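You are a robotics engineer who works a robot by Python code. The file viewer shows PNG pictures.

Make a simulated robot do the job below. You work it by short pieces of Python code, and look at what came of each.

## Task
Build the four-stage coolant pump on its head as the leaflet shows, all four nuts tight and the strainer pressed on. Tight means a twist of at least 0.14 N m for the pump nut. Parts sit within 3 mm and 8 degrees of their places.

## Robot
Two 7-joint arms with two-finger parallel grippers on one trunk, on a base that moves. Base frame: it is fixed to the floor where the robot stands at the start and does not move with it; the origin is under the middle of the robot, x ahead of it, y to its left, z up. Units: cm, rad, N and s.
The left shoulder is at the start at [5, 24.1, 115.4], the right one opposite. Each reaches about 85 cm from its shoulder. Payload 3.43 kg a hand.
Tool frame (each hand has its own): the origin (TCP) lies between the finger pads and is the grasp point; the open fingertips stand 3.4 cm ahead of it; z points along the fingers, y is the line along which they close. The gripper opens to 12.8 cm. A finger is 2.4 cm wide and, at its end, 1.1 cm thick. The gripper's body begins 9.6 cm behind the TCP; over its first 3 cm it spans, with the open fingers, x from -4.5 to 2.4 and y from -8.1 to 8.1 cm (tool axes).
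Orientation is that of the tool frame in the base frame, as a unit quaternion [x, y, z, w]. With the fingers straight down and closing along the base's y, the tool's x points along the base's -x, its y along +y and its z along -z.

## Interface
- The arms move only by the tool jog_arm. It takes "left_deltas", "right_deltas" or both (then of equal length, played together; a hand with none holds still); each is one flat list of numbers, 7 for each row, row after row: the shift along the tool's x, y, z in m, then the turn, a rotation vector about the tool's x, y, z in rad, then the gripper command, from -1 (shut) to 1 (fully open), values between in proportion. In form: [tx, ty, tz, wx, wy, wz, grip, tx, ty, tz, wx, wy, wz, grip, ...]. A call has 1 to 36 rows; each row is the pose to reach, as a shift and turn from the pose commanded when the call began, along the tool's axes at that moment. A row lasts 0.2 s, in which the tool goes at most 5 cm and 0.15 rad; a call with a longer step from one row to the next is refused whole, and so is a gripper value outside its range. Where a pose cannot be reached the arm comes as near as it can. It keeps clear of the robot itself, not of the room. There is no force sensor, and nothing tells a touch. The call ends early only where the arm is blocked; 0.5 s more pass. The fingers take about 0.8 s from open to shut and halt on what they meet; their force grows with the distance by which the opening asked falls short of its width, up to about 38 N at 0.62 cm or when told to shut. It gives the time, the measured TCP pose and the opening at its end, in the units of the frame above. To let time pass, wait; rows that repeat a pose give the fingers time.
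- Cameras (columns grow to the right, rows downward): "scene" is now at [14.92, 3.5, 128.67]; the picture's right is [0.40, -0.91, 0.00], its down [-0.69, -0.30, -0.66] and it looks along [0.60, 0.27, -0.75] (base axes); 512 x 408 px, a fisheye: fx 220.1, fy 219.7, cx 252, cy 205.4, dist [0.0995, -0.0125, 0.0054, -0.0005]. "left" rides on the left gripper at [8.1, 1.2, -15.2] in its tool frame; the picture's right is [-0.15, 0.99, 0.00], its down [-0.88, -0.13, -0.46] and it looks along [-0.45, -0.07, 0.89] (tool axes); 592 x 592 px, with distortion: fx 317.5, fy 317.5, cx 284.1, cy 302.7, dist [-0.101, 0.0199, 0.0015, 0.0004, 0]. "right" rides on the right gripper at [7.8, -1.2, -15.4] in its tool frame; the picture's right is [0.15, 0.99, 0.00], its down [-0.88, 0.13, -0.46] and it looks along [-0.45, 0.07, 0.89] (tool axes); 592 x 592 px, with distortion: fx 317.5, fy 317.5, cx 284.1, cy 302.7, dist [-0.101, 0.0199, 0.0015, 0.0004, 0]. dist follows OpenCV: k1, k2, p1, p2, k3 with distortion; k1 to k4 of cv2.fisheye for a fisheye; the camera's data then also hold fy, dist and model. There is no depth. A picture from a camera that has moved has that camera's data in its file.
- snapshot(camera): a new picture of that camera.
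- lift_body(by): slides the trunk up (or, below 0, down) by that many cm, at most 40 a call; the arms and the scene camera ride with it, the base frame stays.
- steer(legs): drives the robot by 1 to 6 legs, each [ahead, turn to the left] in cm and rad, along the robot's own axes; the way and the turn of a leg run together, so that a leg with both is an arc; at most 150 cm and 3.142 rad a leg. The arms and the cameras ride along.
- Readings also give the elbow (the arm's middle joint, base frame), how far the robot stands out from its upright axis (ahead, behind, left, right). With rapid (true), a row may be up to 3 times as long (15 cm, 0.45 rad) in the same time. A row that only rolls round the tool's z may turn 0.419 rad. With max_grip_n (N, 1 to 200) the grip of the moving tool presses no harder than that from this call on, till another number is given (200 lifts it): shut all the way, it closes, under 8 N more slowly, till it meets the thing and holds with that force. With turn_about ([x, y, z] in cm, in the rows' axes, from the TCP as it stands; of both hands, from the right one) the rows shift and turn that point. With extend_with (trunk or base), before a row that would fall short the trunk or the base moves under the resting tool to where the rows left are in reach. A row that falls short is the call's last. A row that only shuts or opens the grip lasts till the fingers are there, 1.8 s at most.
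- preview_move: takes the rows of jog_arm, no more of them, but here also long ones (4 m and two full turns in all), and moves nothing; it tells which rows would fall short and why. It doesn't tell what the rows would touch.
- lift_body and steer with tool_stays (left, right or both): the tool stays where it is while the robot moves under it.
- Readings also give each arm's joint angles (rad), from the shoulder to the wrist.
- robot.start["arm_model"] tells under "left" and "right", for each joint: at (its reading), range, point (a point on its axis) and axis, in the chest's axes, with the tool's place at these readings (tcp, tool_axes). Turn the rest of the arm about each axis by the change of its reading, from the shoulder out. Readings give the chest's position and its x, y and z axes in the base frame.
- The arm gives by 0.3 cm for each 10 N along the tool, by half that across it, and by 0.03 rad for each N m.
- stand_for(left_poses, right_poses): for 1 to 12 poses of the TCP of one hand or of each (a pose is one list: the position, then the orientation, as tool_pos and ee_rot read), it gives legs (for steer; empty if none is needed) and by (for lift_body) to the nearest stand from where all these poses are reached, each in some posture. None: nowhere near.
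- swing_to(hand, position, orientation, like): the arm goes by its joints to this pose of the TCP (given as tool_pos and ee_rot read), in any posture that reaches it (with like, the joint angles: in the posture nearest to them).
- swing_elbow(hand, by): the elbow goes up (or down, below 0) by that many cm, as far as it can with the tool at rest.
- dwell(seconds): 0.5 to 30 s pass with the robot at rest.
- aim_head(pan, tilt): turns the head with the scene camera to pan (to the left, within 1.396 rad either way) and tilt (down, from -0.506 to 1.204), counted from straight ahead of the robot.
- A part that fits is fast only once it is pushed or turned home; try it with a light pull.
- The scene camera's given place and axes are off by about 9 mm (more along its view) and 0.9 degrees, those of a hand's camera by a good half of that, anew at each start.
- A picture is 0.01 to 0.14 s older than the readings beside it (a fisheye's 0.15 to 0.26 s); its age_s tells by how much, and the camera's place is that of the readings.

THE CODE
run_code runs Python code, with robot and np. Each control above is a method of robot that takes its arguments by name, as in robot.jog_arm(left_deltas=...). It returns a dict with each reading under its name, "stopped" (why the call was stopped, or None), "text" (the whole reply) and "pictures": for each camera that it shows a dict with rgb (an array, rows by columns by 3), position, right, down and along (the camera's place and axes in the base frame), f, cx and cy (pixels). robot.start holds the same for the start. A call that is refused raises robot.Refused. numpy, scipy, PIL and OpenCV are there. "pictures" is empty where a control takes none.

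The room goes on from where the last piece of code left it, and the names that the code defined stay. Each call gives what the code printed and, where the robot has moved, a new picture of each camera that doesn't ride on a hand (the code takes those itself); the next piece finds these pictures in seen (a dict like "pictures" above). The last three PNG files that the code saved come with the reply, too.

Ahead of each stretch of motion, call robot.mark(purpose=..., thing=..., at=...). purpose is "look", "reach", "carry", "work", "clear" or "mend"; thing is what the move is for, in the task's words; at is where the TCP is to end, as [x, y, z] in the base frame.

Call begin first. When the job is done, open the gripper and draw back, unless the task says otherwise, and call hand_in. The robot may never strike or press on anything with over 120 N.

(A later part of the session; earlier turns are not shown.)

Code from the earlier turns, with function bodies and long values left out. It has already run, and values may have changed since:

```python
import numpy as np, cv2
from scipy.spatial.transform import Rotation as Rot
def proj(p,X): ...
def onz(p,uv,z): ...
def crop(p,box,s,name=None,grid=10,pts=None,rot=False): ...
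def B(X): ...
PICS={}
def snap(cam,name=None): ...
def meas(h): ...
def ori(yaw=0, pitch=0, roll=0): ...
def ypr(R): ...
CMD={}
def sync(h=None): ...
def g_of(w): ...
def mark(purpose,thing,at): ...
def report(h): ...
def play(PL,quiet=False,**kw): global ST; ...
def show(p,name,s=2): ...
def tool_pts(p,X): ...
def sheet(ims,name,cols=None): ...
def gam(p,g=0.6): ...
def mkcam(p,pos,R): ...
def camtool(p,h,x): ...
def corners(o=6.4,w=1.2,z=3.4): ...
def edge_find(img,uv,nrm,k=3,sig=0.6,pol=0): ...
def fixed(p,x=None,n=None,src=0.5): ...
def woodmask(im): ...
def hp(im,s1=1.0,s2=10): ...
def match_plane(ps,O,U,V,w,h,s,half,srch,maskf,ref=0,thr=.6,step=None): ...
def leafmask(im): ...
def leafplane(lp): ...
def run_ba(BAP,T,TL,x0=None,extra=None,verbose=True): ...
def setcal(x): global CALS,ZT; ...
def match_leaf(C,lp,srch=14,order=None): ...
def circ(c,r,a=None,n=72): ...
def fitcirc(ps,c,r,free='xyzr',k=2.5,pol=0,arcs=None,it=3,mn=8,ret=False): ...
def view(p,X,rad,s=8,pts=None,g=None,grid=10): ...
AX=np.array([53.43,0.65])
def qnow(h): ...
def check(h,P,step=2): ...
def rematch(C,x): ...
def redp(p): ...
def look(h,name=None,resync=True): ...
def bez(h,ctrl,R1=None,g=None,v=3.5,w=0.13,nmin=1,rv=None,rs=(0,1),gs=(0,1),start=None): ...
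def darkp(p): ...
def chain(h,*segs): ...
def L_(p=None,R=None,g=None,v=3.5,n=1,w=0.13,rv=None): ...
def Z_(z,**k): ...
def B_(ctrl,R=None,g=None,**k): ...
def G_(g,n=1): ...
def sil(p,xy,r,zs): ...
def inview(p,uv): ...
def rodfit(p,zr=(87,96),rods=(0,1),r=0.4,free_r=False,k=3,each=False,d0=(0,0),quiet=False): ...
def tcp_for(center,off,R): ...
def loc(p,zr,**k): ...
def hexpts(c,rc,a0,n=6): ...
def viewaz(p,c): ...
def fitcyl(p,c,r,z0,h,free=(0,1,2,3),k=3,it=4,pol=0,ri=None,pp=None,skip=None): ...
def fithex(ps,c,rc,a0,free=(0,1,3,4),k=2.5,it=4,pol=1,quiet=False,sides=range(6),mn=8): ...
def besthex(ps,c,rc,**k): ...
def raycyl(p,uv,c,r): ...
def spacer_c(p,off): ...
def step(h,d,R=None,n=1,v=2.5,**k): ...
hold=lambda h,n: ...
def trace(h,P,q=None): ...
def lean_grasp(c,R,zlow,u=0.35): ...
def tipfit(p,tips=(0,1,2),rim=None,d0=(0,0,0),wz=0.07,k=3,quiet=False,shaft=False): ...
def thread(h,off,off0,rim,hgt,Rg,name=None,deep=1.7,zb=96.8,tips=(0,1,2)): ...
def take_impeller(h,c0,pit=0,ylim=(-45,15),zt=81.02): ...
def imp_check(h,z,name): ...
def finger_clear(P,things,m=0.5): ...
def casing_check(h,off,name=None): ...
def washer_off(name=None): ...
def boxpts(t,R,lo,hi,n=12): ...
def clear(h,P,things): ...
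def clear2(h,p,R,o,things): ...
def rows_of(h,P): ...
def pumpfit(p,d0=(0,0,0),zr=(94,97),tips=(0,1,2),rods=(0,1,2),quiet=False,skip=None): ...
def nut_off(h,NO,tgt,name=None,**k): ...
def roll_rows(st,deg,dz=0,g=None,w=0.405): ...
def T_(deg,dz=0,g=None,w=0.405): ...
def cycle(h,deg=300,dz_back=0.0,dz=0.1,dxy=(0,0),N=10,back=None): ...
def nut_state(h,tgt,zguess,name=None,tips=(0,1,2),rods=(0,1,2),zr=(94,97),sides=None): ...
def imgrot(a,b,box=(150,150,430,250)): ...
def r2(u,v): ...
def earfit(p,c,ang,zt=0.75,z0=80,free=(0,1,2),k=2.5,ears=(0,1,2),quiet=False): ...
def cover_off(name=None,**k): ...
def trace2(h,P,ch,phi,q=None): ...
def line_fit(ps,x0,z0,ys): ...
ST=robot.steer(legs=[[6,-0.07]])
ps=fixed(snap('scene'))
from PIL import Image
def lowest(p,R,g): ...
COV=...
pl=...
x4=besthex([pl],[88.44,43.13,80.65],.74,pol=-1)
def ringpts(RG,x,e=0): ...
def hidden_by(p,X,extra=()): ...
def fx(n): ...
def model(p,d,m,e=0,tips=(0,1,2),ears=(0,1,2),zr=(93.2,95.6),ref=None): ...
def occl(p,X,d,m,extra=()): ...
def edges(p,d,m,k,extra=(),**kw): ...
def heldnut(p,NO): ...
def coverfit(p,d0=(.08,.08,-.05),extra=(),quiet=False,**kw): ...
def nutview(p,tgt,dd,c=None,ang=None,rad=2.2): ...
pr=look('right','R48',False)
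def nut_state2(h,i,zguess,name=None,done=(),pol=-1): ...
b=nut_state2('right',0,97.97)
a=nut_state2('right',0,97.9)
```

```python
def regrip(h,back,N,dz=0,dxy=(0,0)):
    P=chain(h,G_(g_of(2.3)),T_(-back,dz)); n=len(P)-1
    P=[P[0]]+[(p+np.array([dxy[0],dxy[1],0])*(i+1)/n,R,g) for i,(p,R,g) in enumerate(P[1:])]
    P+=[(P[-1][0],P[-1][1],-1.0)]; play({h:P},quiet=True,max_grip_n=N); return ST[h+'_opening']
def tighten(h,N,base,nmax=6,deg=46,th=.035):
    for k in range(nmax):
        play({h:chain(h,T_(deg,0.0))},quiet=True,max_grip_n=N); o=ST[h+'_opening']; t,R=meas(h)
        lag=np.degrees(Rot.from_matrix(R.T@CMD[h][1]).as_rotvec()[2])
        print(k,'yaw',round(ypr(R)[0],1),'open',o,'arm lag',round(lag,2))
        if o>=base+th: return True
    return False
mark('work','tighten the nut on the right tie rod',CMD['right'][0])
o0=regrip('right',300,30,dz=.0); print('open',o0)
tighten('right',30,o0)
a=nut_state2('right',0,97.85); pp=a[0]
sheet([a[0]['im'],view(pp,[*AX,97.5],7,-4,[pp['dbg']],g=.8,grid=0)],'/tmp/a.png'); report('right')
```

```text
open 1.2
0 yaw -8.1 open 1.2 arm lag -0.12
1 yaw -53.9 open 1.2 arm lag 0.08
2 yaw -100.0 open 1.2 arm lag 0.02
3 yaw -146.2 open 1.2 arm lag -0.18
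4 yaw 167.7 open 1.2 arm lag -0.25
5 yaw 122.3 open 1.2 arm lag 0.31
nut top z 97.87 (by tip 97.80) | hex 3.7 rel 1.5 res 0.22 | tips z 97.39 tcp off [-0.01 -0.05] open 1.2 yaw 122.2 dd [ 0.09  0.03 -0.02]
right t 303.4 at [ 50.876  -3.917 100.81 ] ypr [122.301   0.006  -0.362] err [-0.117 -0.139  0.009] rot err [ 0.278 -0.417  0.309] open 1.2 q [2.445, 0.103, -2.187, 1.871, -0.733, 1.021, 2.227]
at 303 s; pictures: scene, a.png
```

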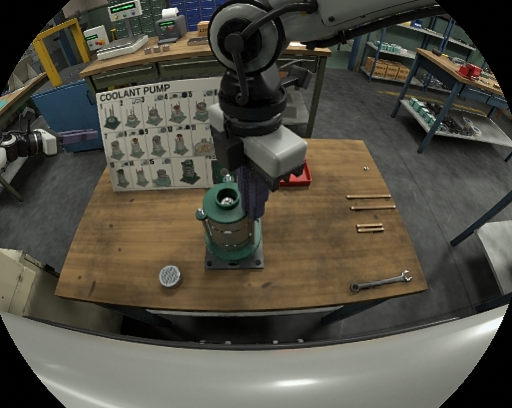

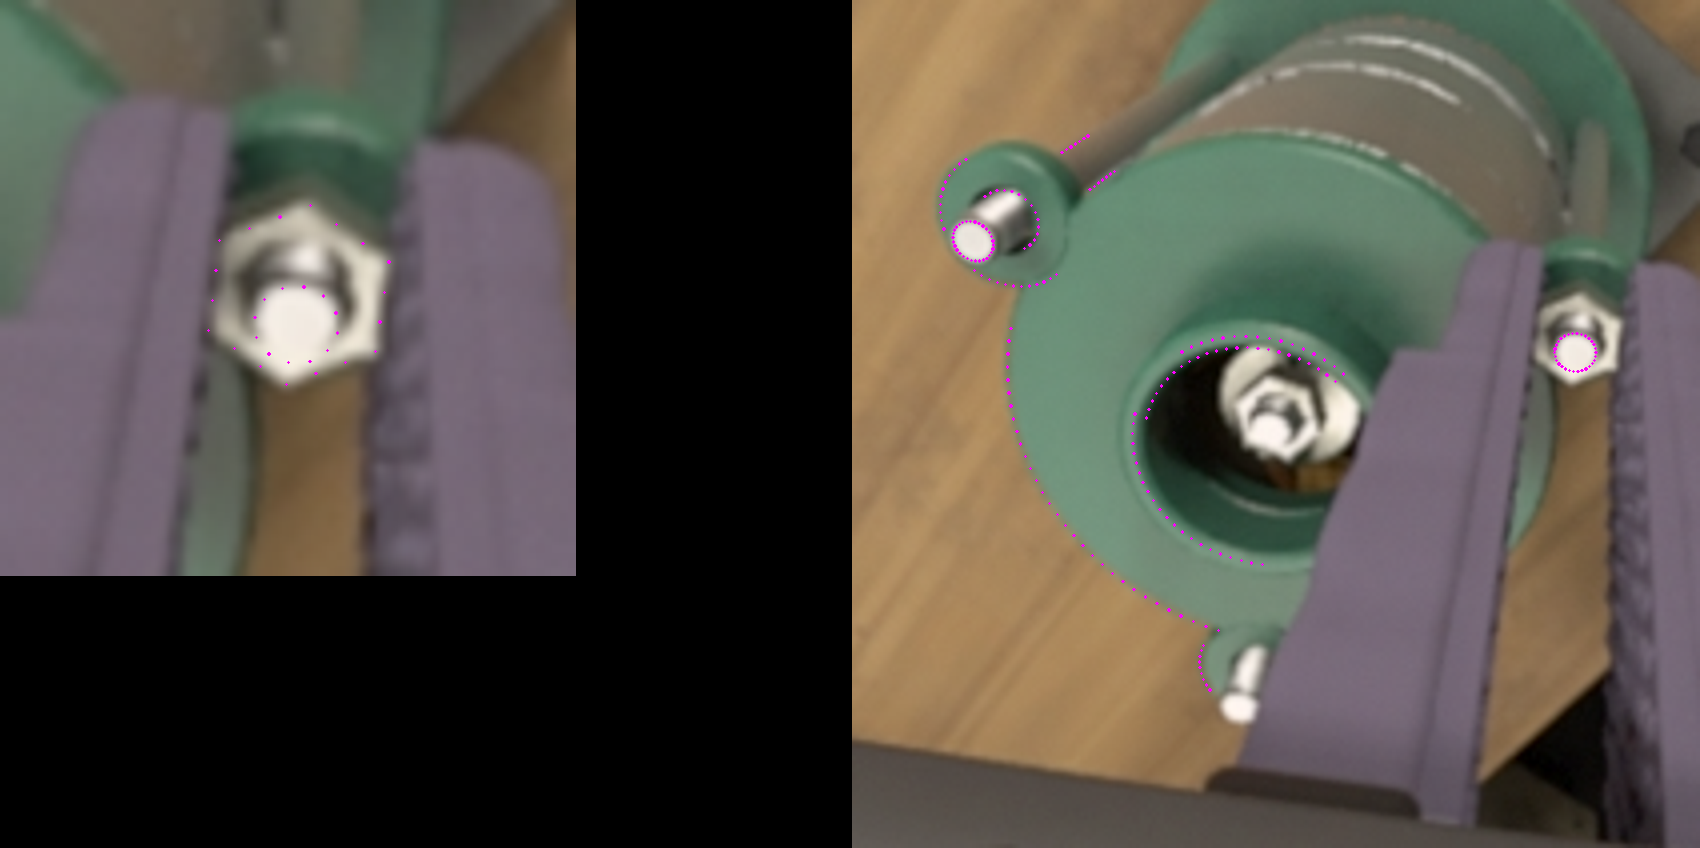

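```python
pv=robot.preview_move(right_deltas=rows_of('right',chain('right',T_(-300))))['text']; print(pv)
back=300 if 'fall short' not in pv else 240
o0=regrip('right',back,30,dz=.05); print('open',o0)
tighten('right',30,o0,nmax=7)
a=nut_state2('right',0,97.78); pp=a[0]
sheet([a[0]['im'],view(pp,[*AX,97.5],7,-4,[pp['dbg']],g=.8,grid=0)],'/tmp/a.png'); report('right')
```

```text
every row is in reach
open 1.22
0 yaw 16.3 open 1.22 arm lag 0.27
1 yaw -29.6 open 1.23 arm lag 0.43
2 yaw -75.9 open 1.36 arm lag 0.13
nut top z 97.67 (by tip 97.50) | hex -1.1 rel 14.6 res 0.15 | tips z 97.17 tcp off [ 0.02 -0.02] open 1.36 yaw -75.8 dd [ 0.12 -0.03  0.07]
right t 310.3 at [ 50.879  -3.876 100.62 ] ypr [-75.881  -0.21    0.147] err [-0.113 -0.098 -0.131] rot err [ 0.319 -0.205  0.126] open 1.36 q [2.023, 0.279, -1.752, 1.868, -1.166, 1.4, -0.319]
at 310 s; pictures: scene, a.png
```

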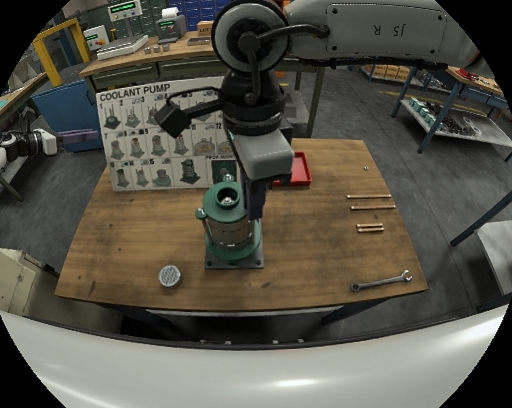

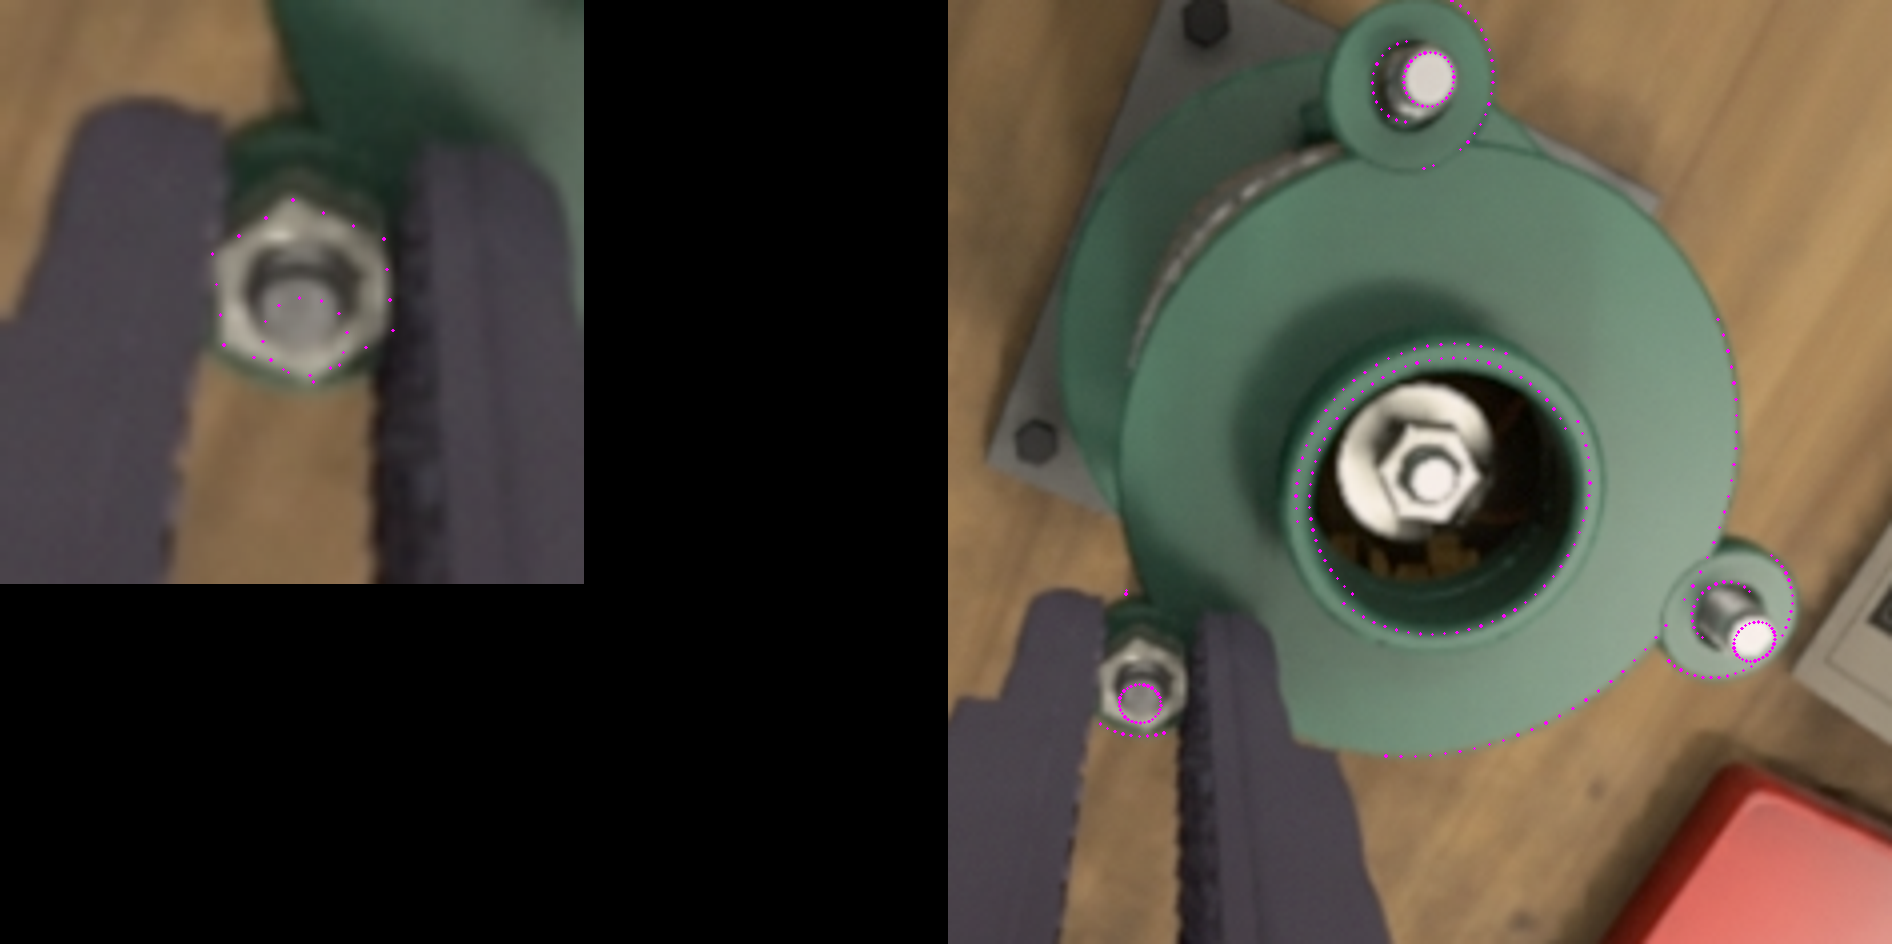

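```python
CMD['right']=(CMD['right'][0]+[0,0,.08],CMD['right'][1])  if False else CMD['right']
o0=regrip('right',14.6,200,dz=-.08); print('open',o0)
b=nut_state2('right',0,97.72)
tighten('right',200,o0,nmax=3,deg=22,th=.05)
a=nut_state2('right',0,97.72); pp=a[0]
sheet([b[0]['im'],a[0]['im'],view(pp,[*AX,97.5],7,-4,[pp['dbg']],g=.8,grid=0)],'/tmp/a.png'); report('right')
```

```text
open 1.21
nut top z 97.64 (by tip 97.50) | hex -0.6 rel 0.7 res 0.20 | tips z 97.22 tcp off [ 0.07 -0.01] open 1.21 yaw -61.3 dd [ 0.09 -0.09  0.2 ]
0 yaw -82.9 open 1.33 arm lag 0.49
nut top z 97.61 (by tip 97.50) | hex -1.7 rel 21.2 res 0.20 | tips z 97.27 tcp off [0.   0.02] open 1.33 yaw -82.9 dd [ 0.11 -0.03  0.17]
right t 312.9 at [ 50.892  -3.87  100.8  ] ypr [-82.918  -0.377   0.17 ] err [-0.101 -0.092 -0.031] rot err [ 0.474 -0.237  0.489] open 1.33 q [2.044, 0.276, -1.77, 1.868, -1.152, 1.384, -0.202]
at 313 s; pictures: scene
```

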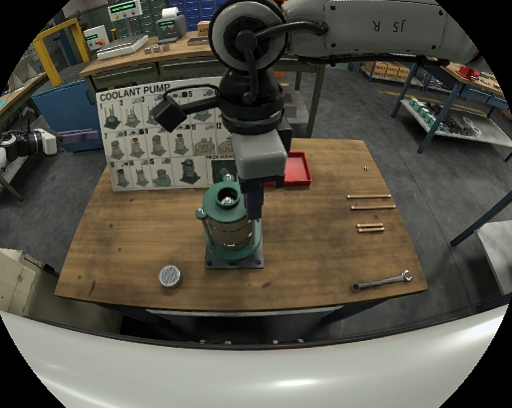

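View /tmp/a.png

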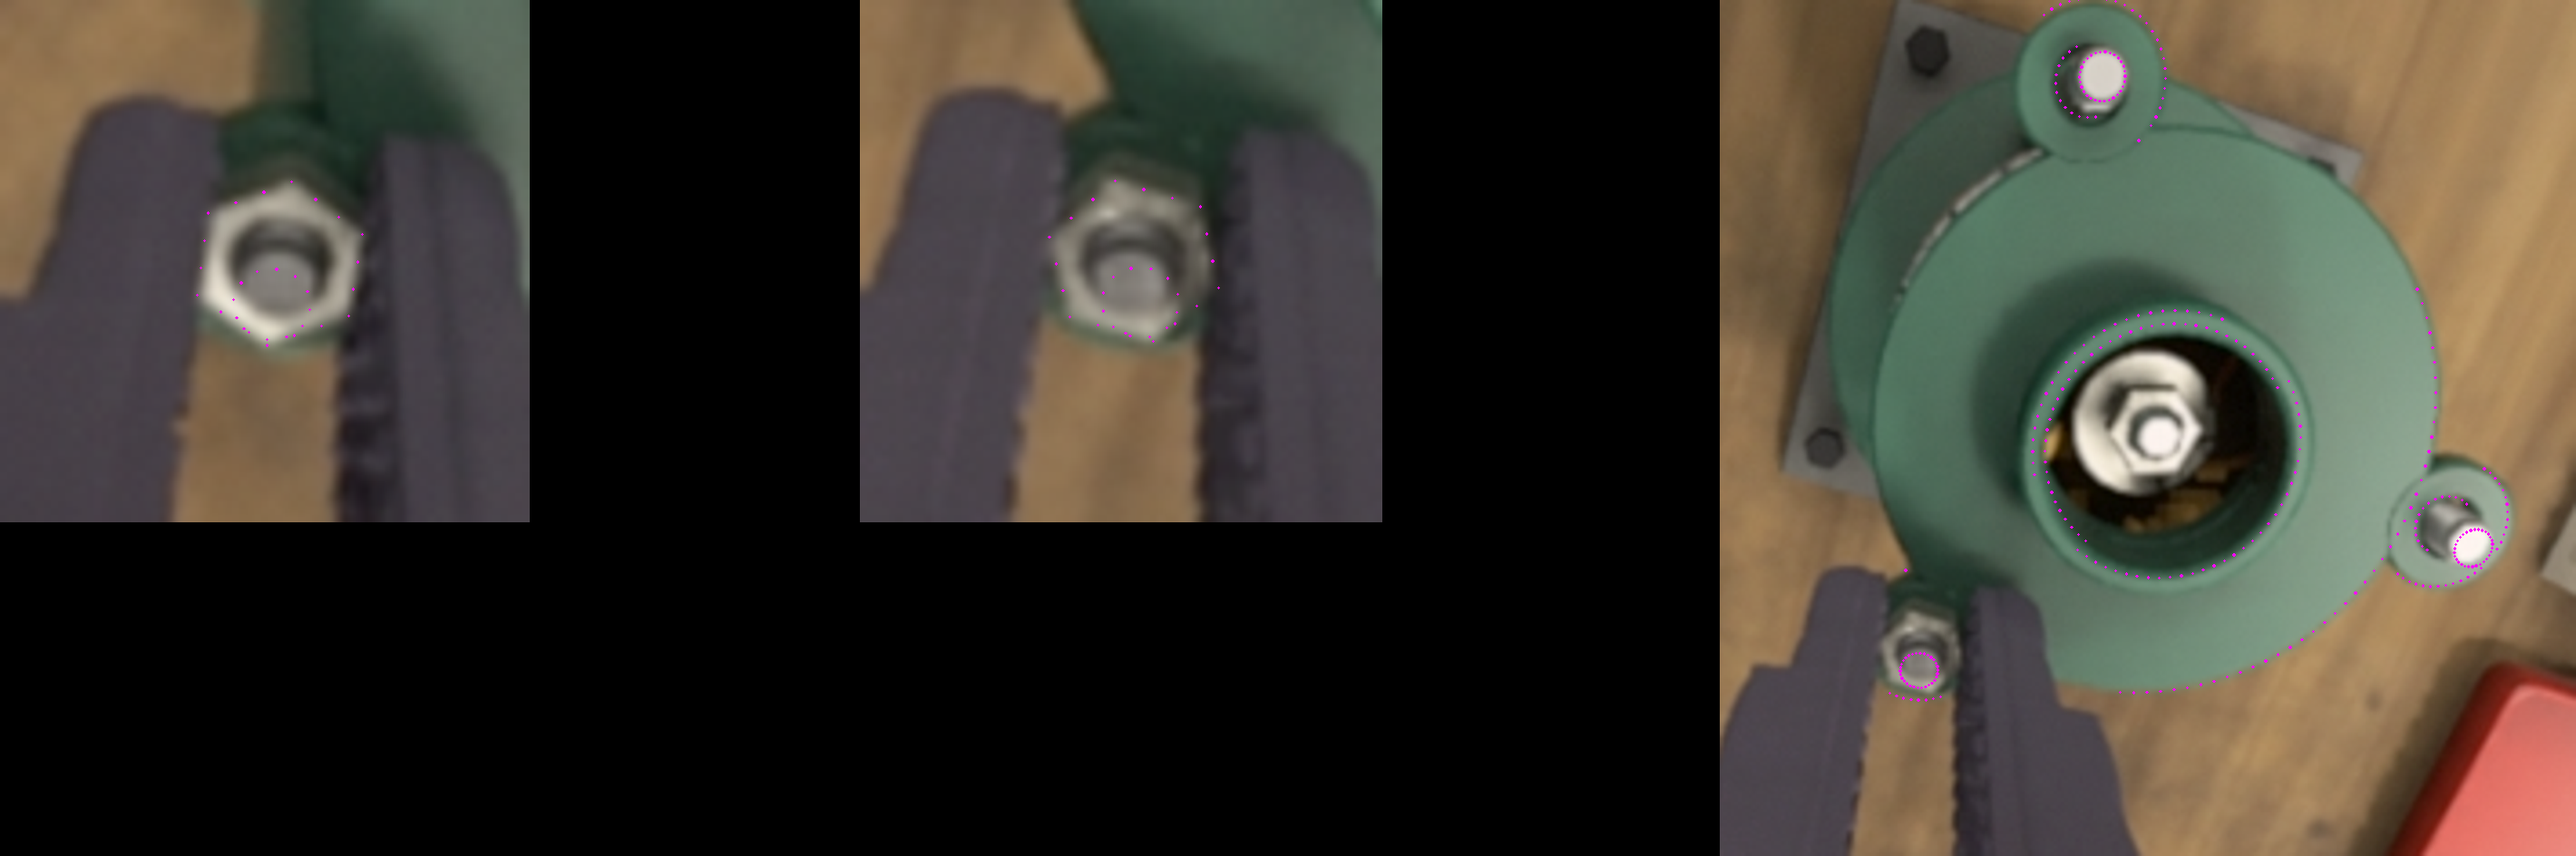

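```python
p0=CMD['right'][0]; N3=np.array([77.9,-42.4])
H3=np.array([75.2,-41.6,97.8])
PRt=chain('right',G_(g_of(2.6)),B_([p0+[0,0,3],p0+[2,-4,5.5],[62,-22,104],H3],ori(-60),g_of(2.6)))
print(len(PRt),clear('right',PRt[2:],COV[:72]))
pv=robot.preview_move(right_deltas=rows_of('right',PRt))['text']; print(pv)
if 'fall short' not in pv:
    mark('reach','third nut',H3)
    play({'right':PRt},max_grip_n=10)
    pr=look('right','R49')
    x3=besthex([pr],[*onz(pr,proj(pr,[*N3,80.65])[0],80.65)[:2],80.65],.74,pol=-1,k=4)
    view(pr,[*N3,80.65],3,8,[hexpts(x3[:3],x3[3],x3[4],3)],grid=0).save('/tmp/a.png')
pl=PICS['L33']
edge=np.array([[71.4+.555*(z-80),39.95,z] for z in np.arange(80,106.5,1.)]+[[x,39.95,80.2] for x in np.arange(72,90.6,1)]+[[x,48.5,80] for x in np.arange(80,94.5,1)])
crop(pl,(200,0,592,400),3,grid=0,pts=proj(pl,edge)).save('/tmp/b.png')
```

```text
17 3.68
every row is in reach
right t 317.3 at [ 75.052 -41.563  97.75 ] ypr [-59.979  -0.161   0.429] err [-0.148  0.037 -0.05 ] rot err [ 0.354 -0.291  0.021] open 2.64 q [1.778, 0.637, -1.84, 0.801, -1.347, 1.581, -1.965]
Traceback (most recent call last):
  File "code132", line 10, in <module>
    x3=besthex([pr],[*onz(pr,proj(pr,[*N3,80.65])[0],80.65)[:2],80.65],.74,pol=-1,k=4)
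  File "code35", line 41, in besthex
    r=[fithex(ps,c,rc,a,quiet=True,**k) for a in(0,15,30,45)]; x,res=min(r,key=lambda a:a[1]); print('  hex',x,'res',round(res,2)); return x
       ~~~~~~^^^^^^^^^^^^^^^^^^^^^^^^^^
  File "code35", line 25, in fithex
    x=np.r_[c,rc,a0].astype(float); fr=list(free); u=np.linspace(.2,.8,7)
      ~~~~~^^^^^^^^^
ValueError: setting an array element with a sequence. The requested array has an inhomogeneous shape after 1 dimensions. The detected shape was (2,) + inhomogeneous part.
at 317 s; pictures: scene
```

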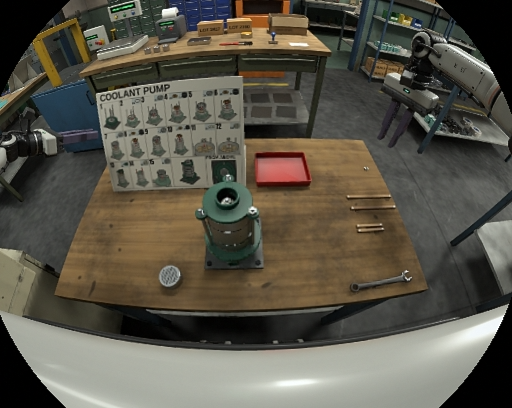

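```python
x3=besthex([pr],[*N3,80.65],.74,pol=-1,k=4)
view(pr,[*N3,80.65],3,8,[hexpts(x3[:3],x3[3],x3[4],3)],grid=0).save('/tmp/a.png')
pl=PICS['L33']
edge=np.array([[71.4+.555*(z-80),39.95,z] for z in np.arange(80,106.5,1.)]+[[x,39.95,80.2] for x in np.arange(72,90.6,1)]+[[x,48.5,80] for x in np.arange(80,94.5,1)])
crop(pl,(200,0,592,400),3,grid=0,pts=proj(pl,edge)).save('/tmp/b.png')
Image.fromarray(pr['rgb']).resize((888,888),Image.LANCZOS).save('/tmp/c.png')
```

```text
hex [ 78.461 -42.225  80.65    0.768   5.923] res 0.09
at 317 s; pictures: a.png, b.png, c.png
```

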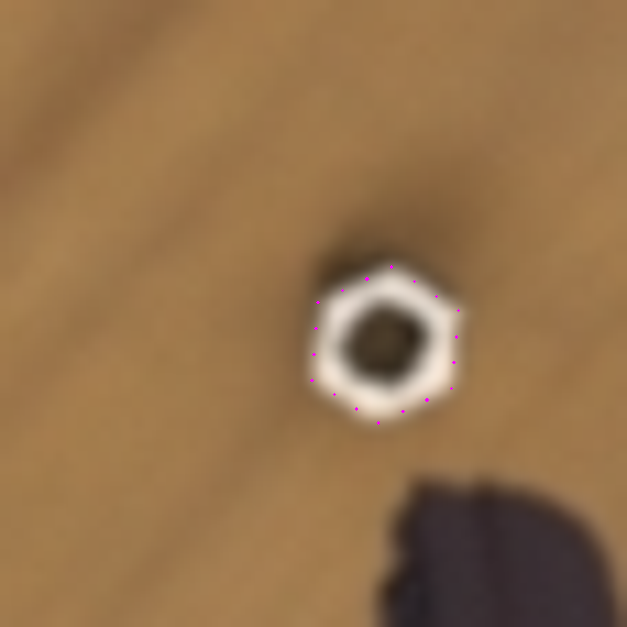

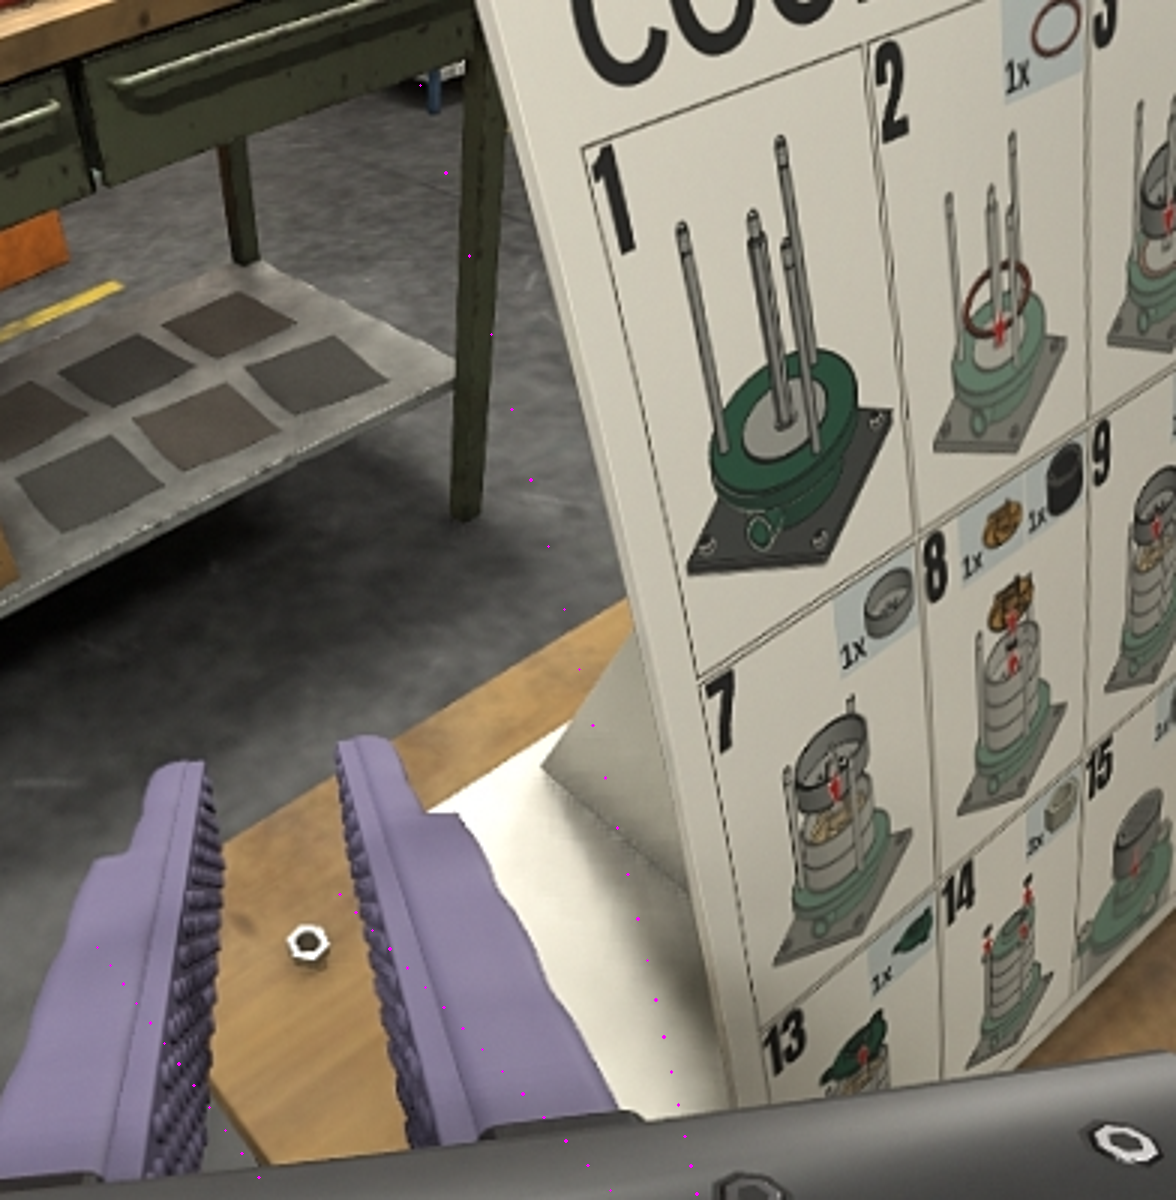

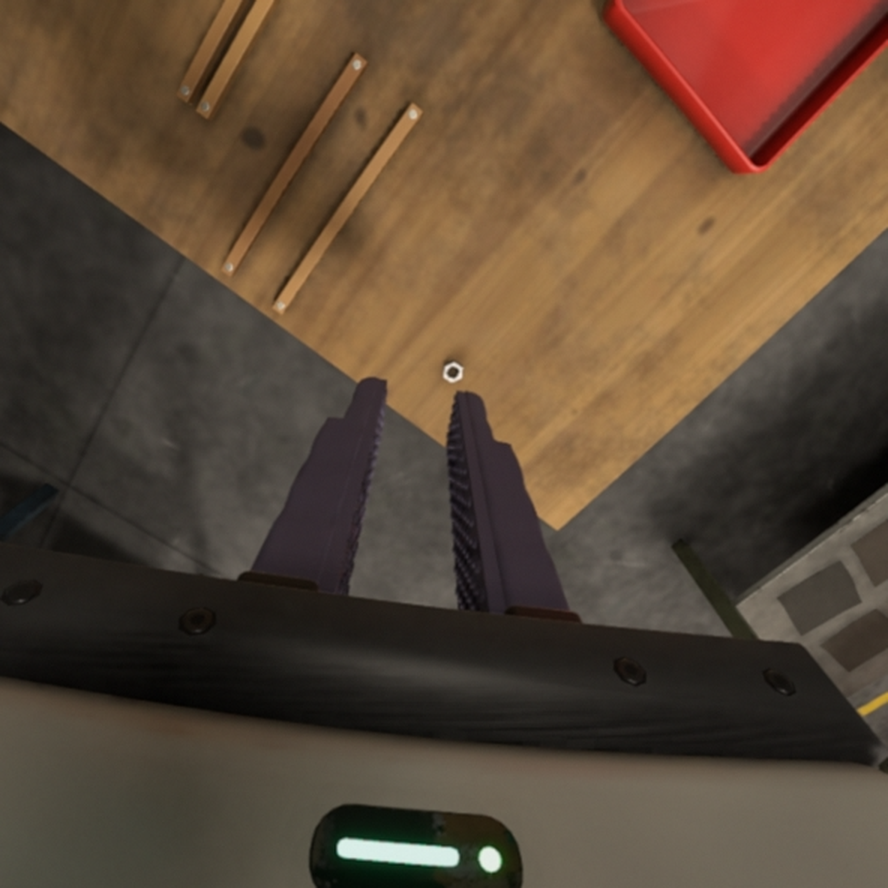

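```python
mark('reach','third and fourth nut',H3-[0,0,10])
ST=robot.lift_body(by=-10); print(ST['text']); sync()
report('left'); report('right')
pr=look('right','R50'); pl=look('left','L34')
x3=besthex([pr],x3[:3],.74,pol=-1,k=3); x4=besthex([pl],x4[:3],.74,pol=-1,k=3)
sheet([view(pr,x3[:3],3,8,[hexpts(x3[:3],x3[3],x3[4],3)],grid=0),view(pl,x4[:3],3,8,[hexpts(x4[:3],x4[3],x4[4],3)],grid=0)],'/tmp/a.png')
crop(pl,(0,0,592,592),2,grid=0,pts=proj(pl,edge)).save('/tmp/b.png')
```

```text
t: 318.5
left_tool_pos: [62.35, 71.18, 92.51]
left_ee_rot: [0.862, -0.083, 0.499, 0.044]
left_opening: 2.29
left_joint angles: [1.344, 1.108, -1.471, 0.86, -0.604, 0.801, -1.244]
left_elbow: [18.09, 57.63, 108.73]
right_tool_pos: [84.48, -15.09, 93.83]
right_ee_rot: [0.351, 0.936, 0.004, 0.001]
right_opening: 2.64
right_joint angles: [1.789, 0.635, -1.873, 0.805, -1.323, 1.564, -1.963]
right_elbow: [56.7, -26.89, 116.82]
trunk travel left (down, up): [-28.9, 11.2]
robot x, y, heading: [14.62, 2.96, 0.321]
stands out: [70.6, 28.0, 65.9, 47.6]
chest position: [14.82, 2.59, 111.84]
chest axes: [[0.9503, 0.3113, 0.0003], [-0.3113, 0.9503, 0.0015], [0.0002, -0.0015, 1.0]]
head pan, tilt: [0.002, 0.948]
stopped: the arm was blocked; the commanded pose is now the measured one
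left t 318.5 at [82.051 47.135 92.51 ] ypr [149.629 -60.092  -0.801] err [0. 0. 0.] rot err [0. 0. 0.] open 2.29 q [1.344, 1.108, -1.471, 0.86, -0.604, 0.801, -1.244]
right t 318.5 at [ 75.032 -41.651  93.83 ] ypr [-60.019  -0.054   0.47 ] err [0. 0. 0.] rot err [0. 0. 0.] open 2.64 q [1.789, 0.635, -1.873, 0.805, -1.323, 1.564, -1.963]
  hex [ 78.389 -42.241  80.65    0.756   5.325] res 0.12
  hex [ 88.485  43.233  80.65    0.734 -14.637] res 0.14
at 318 s; pictures: scene, a.png, b.png
```

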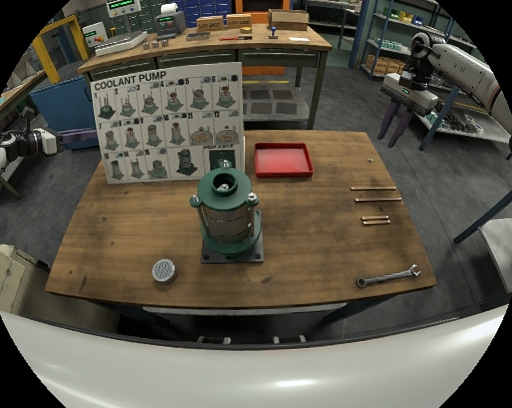

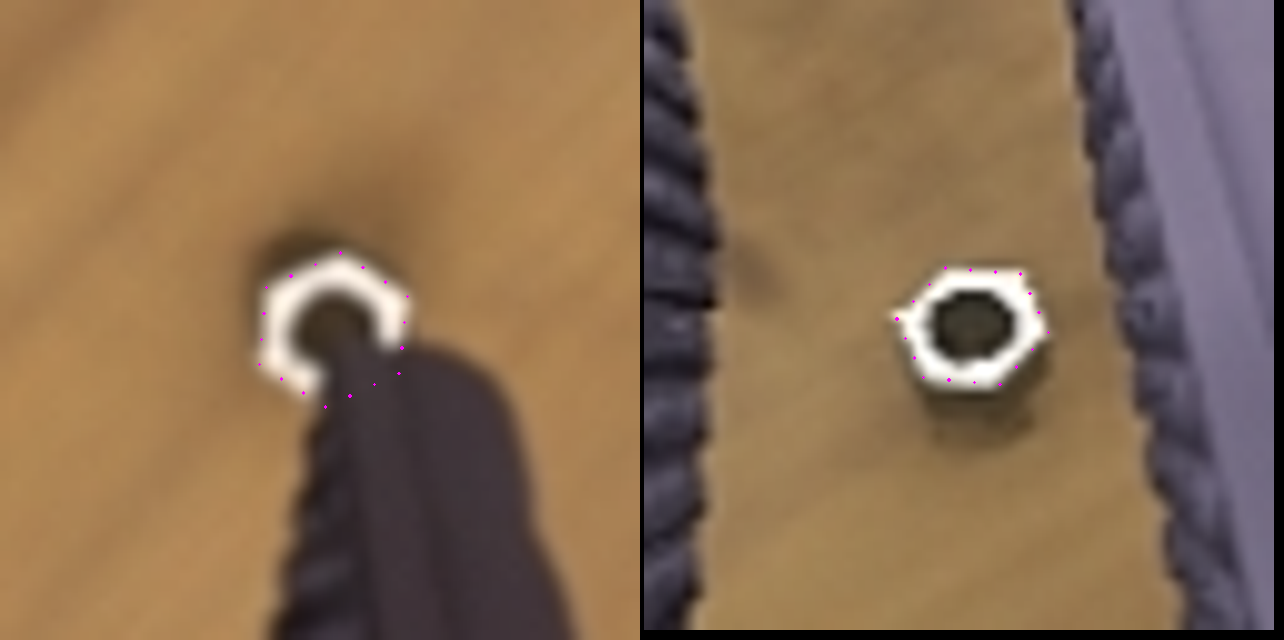

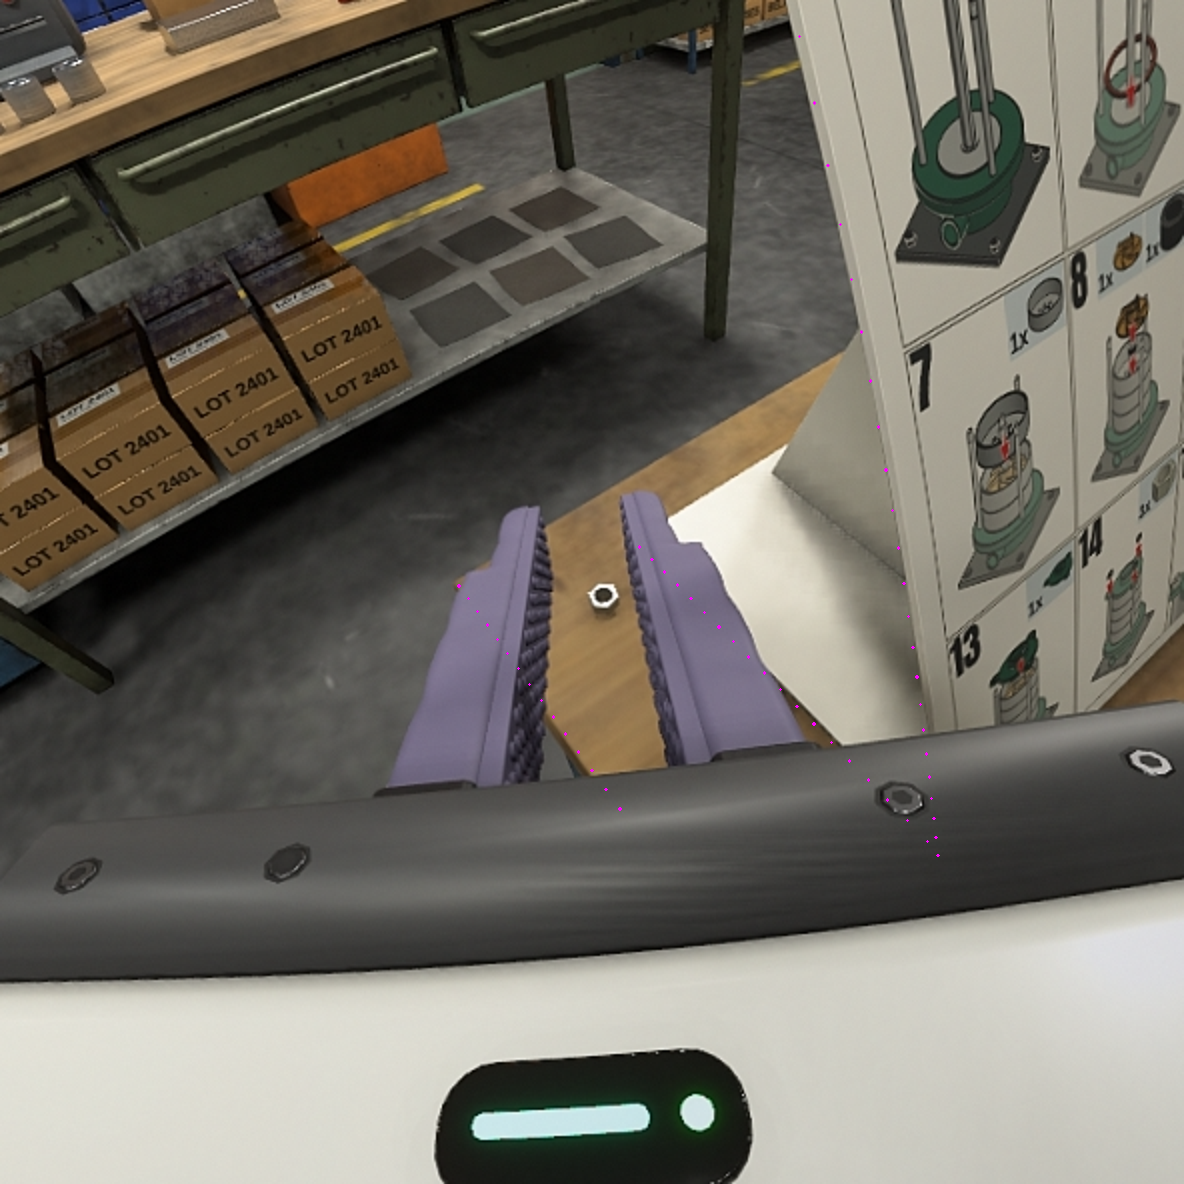

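```python
s_now=fixed(snap('scene','S4'))
cor=np.array([[71.4,39.95,80],[71.4,-2.4,80],[86.1,39.95,106.5],[86.1,-2.4,106.5],[37.3,48.5,80],[37.3,-48.5,80]])
print(proj(ps,cor).round(1)); print(proj(s_now,cor).round(1))
a=crop(ps,(0,40,280,330),4,grid=0,pts=proj(ps,cor)); b=crop(s_now,(0,40,280,330),4,grid=0,pts=proj(s_now,cor))
sheet([a,b],'/tmp/a.png')
crop(gam(s_now,.55),(60,250,452,408),4,grid=0).save('/tmp/b.png')
pl33=fixed(PICS['L33']); crop(pl33,(200,0,592,400),3,grid=0,pts=proj(pl33,edge)).save('/tmp/c.png')
```

```text
[[113.3 191.6]
 [245.7 186.4]
 [ 94.   93.3]
 [242.4  75.1]
 [ 53.1 295.4]
 [432.  288.5]]
[[107.9 184.4]
 [245.  177.9]
 [ 88.6  82.3]
 [241.4  61.4]
 [ 43.5 291.2]
 [441.1 283.8]]
at 318 s; pictures: b.png, c.png
```

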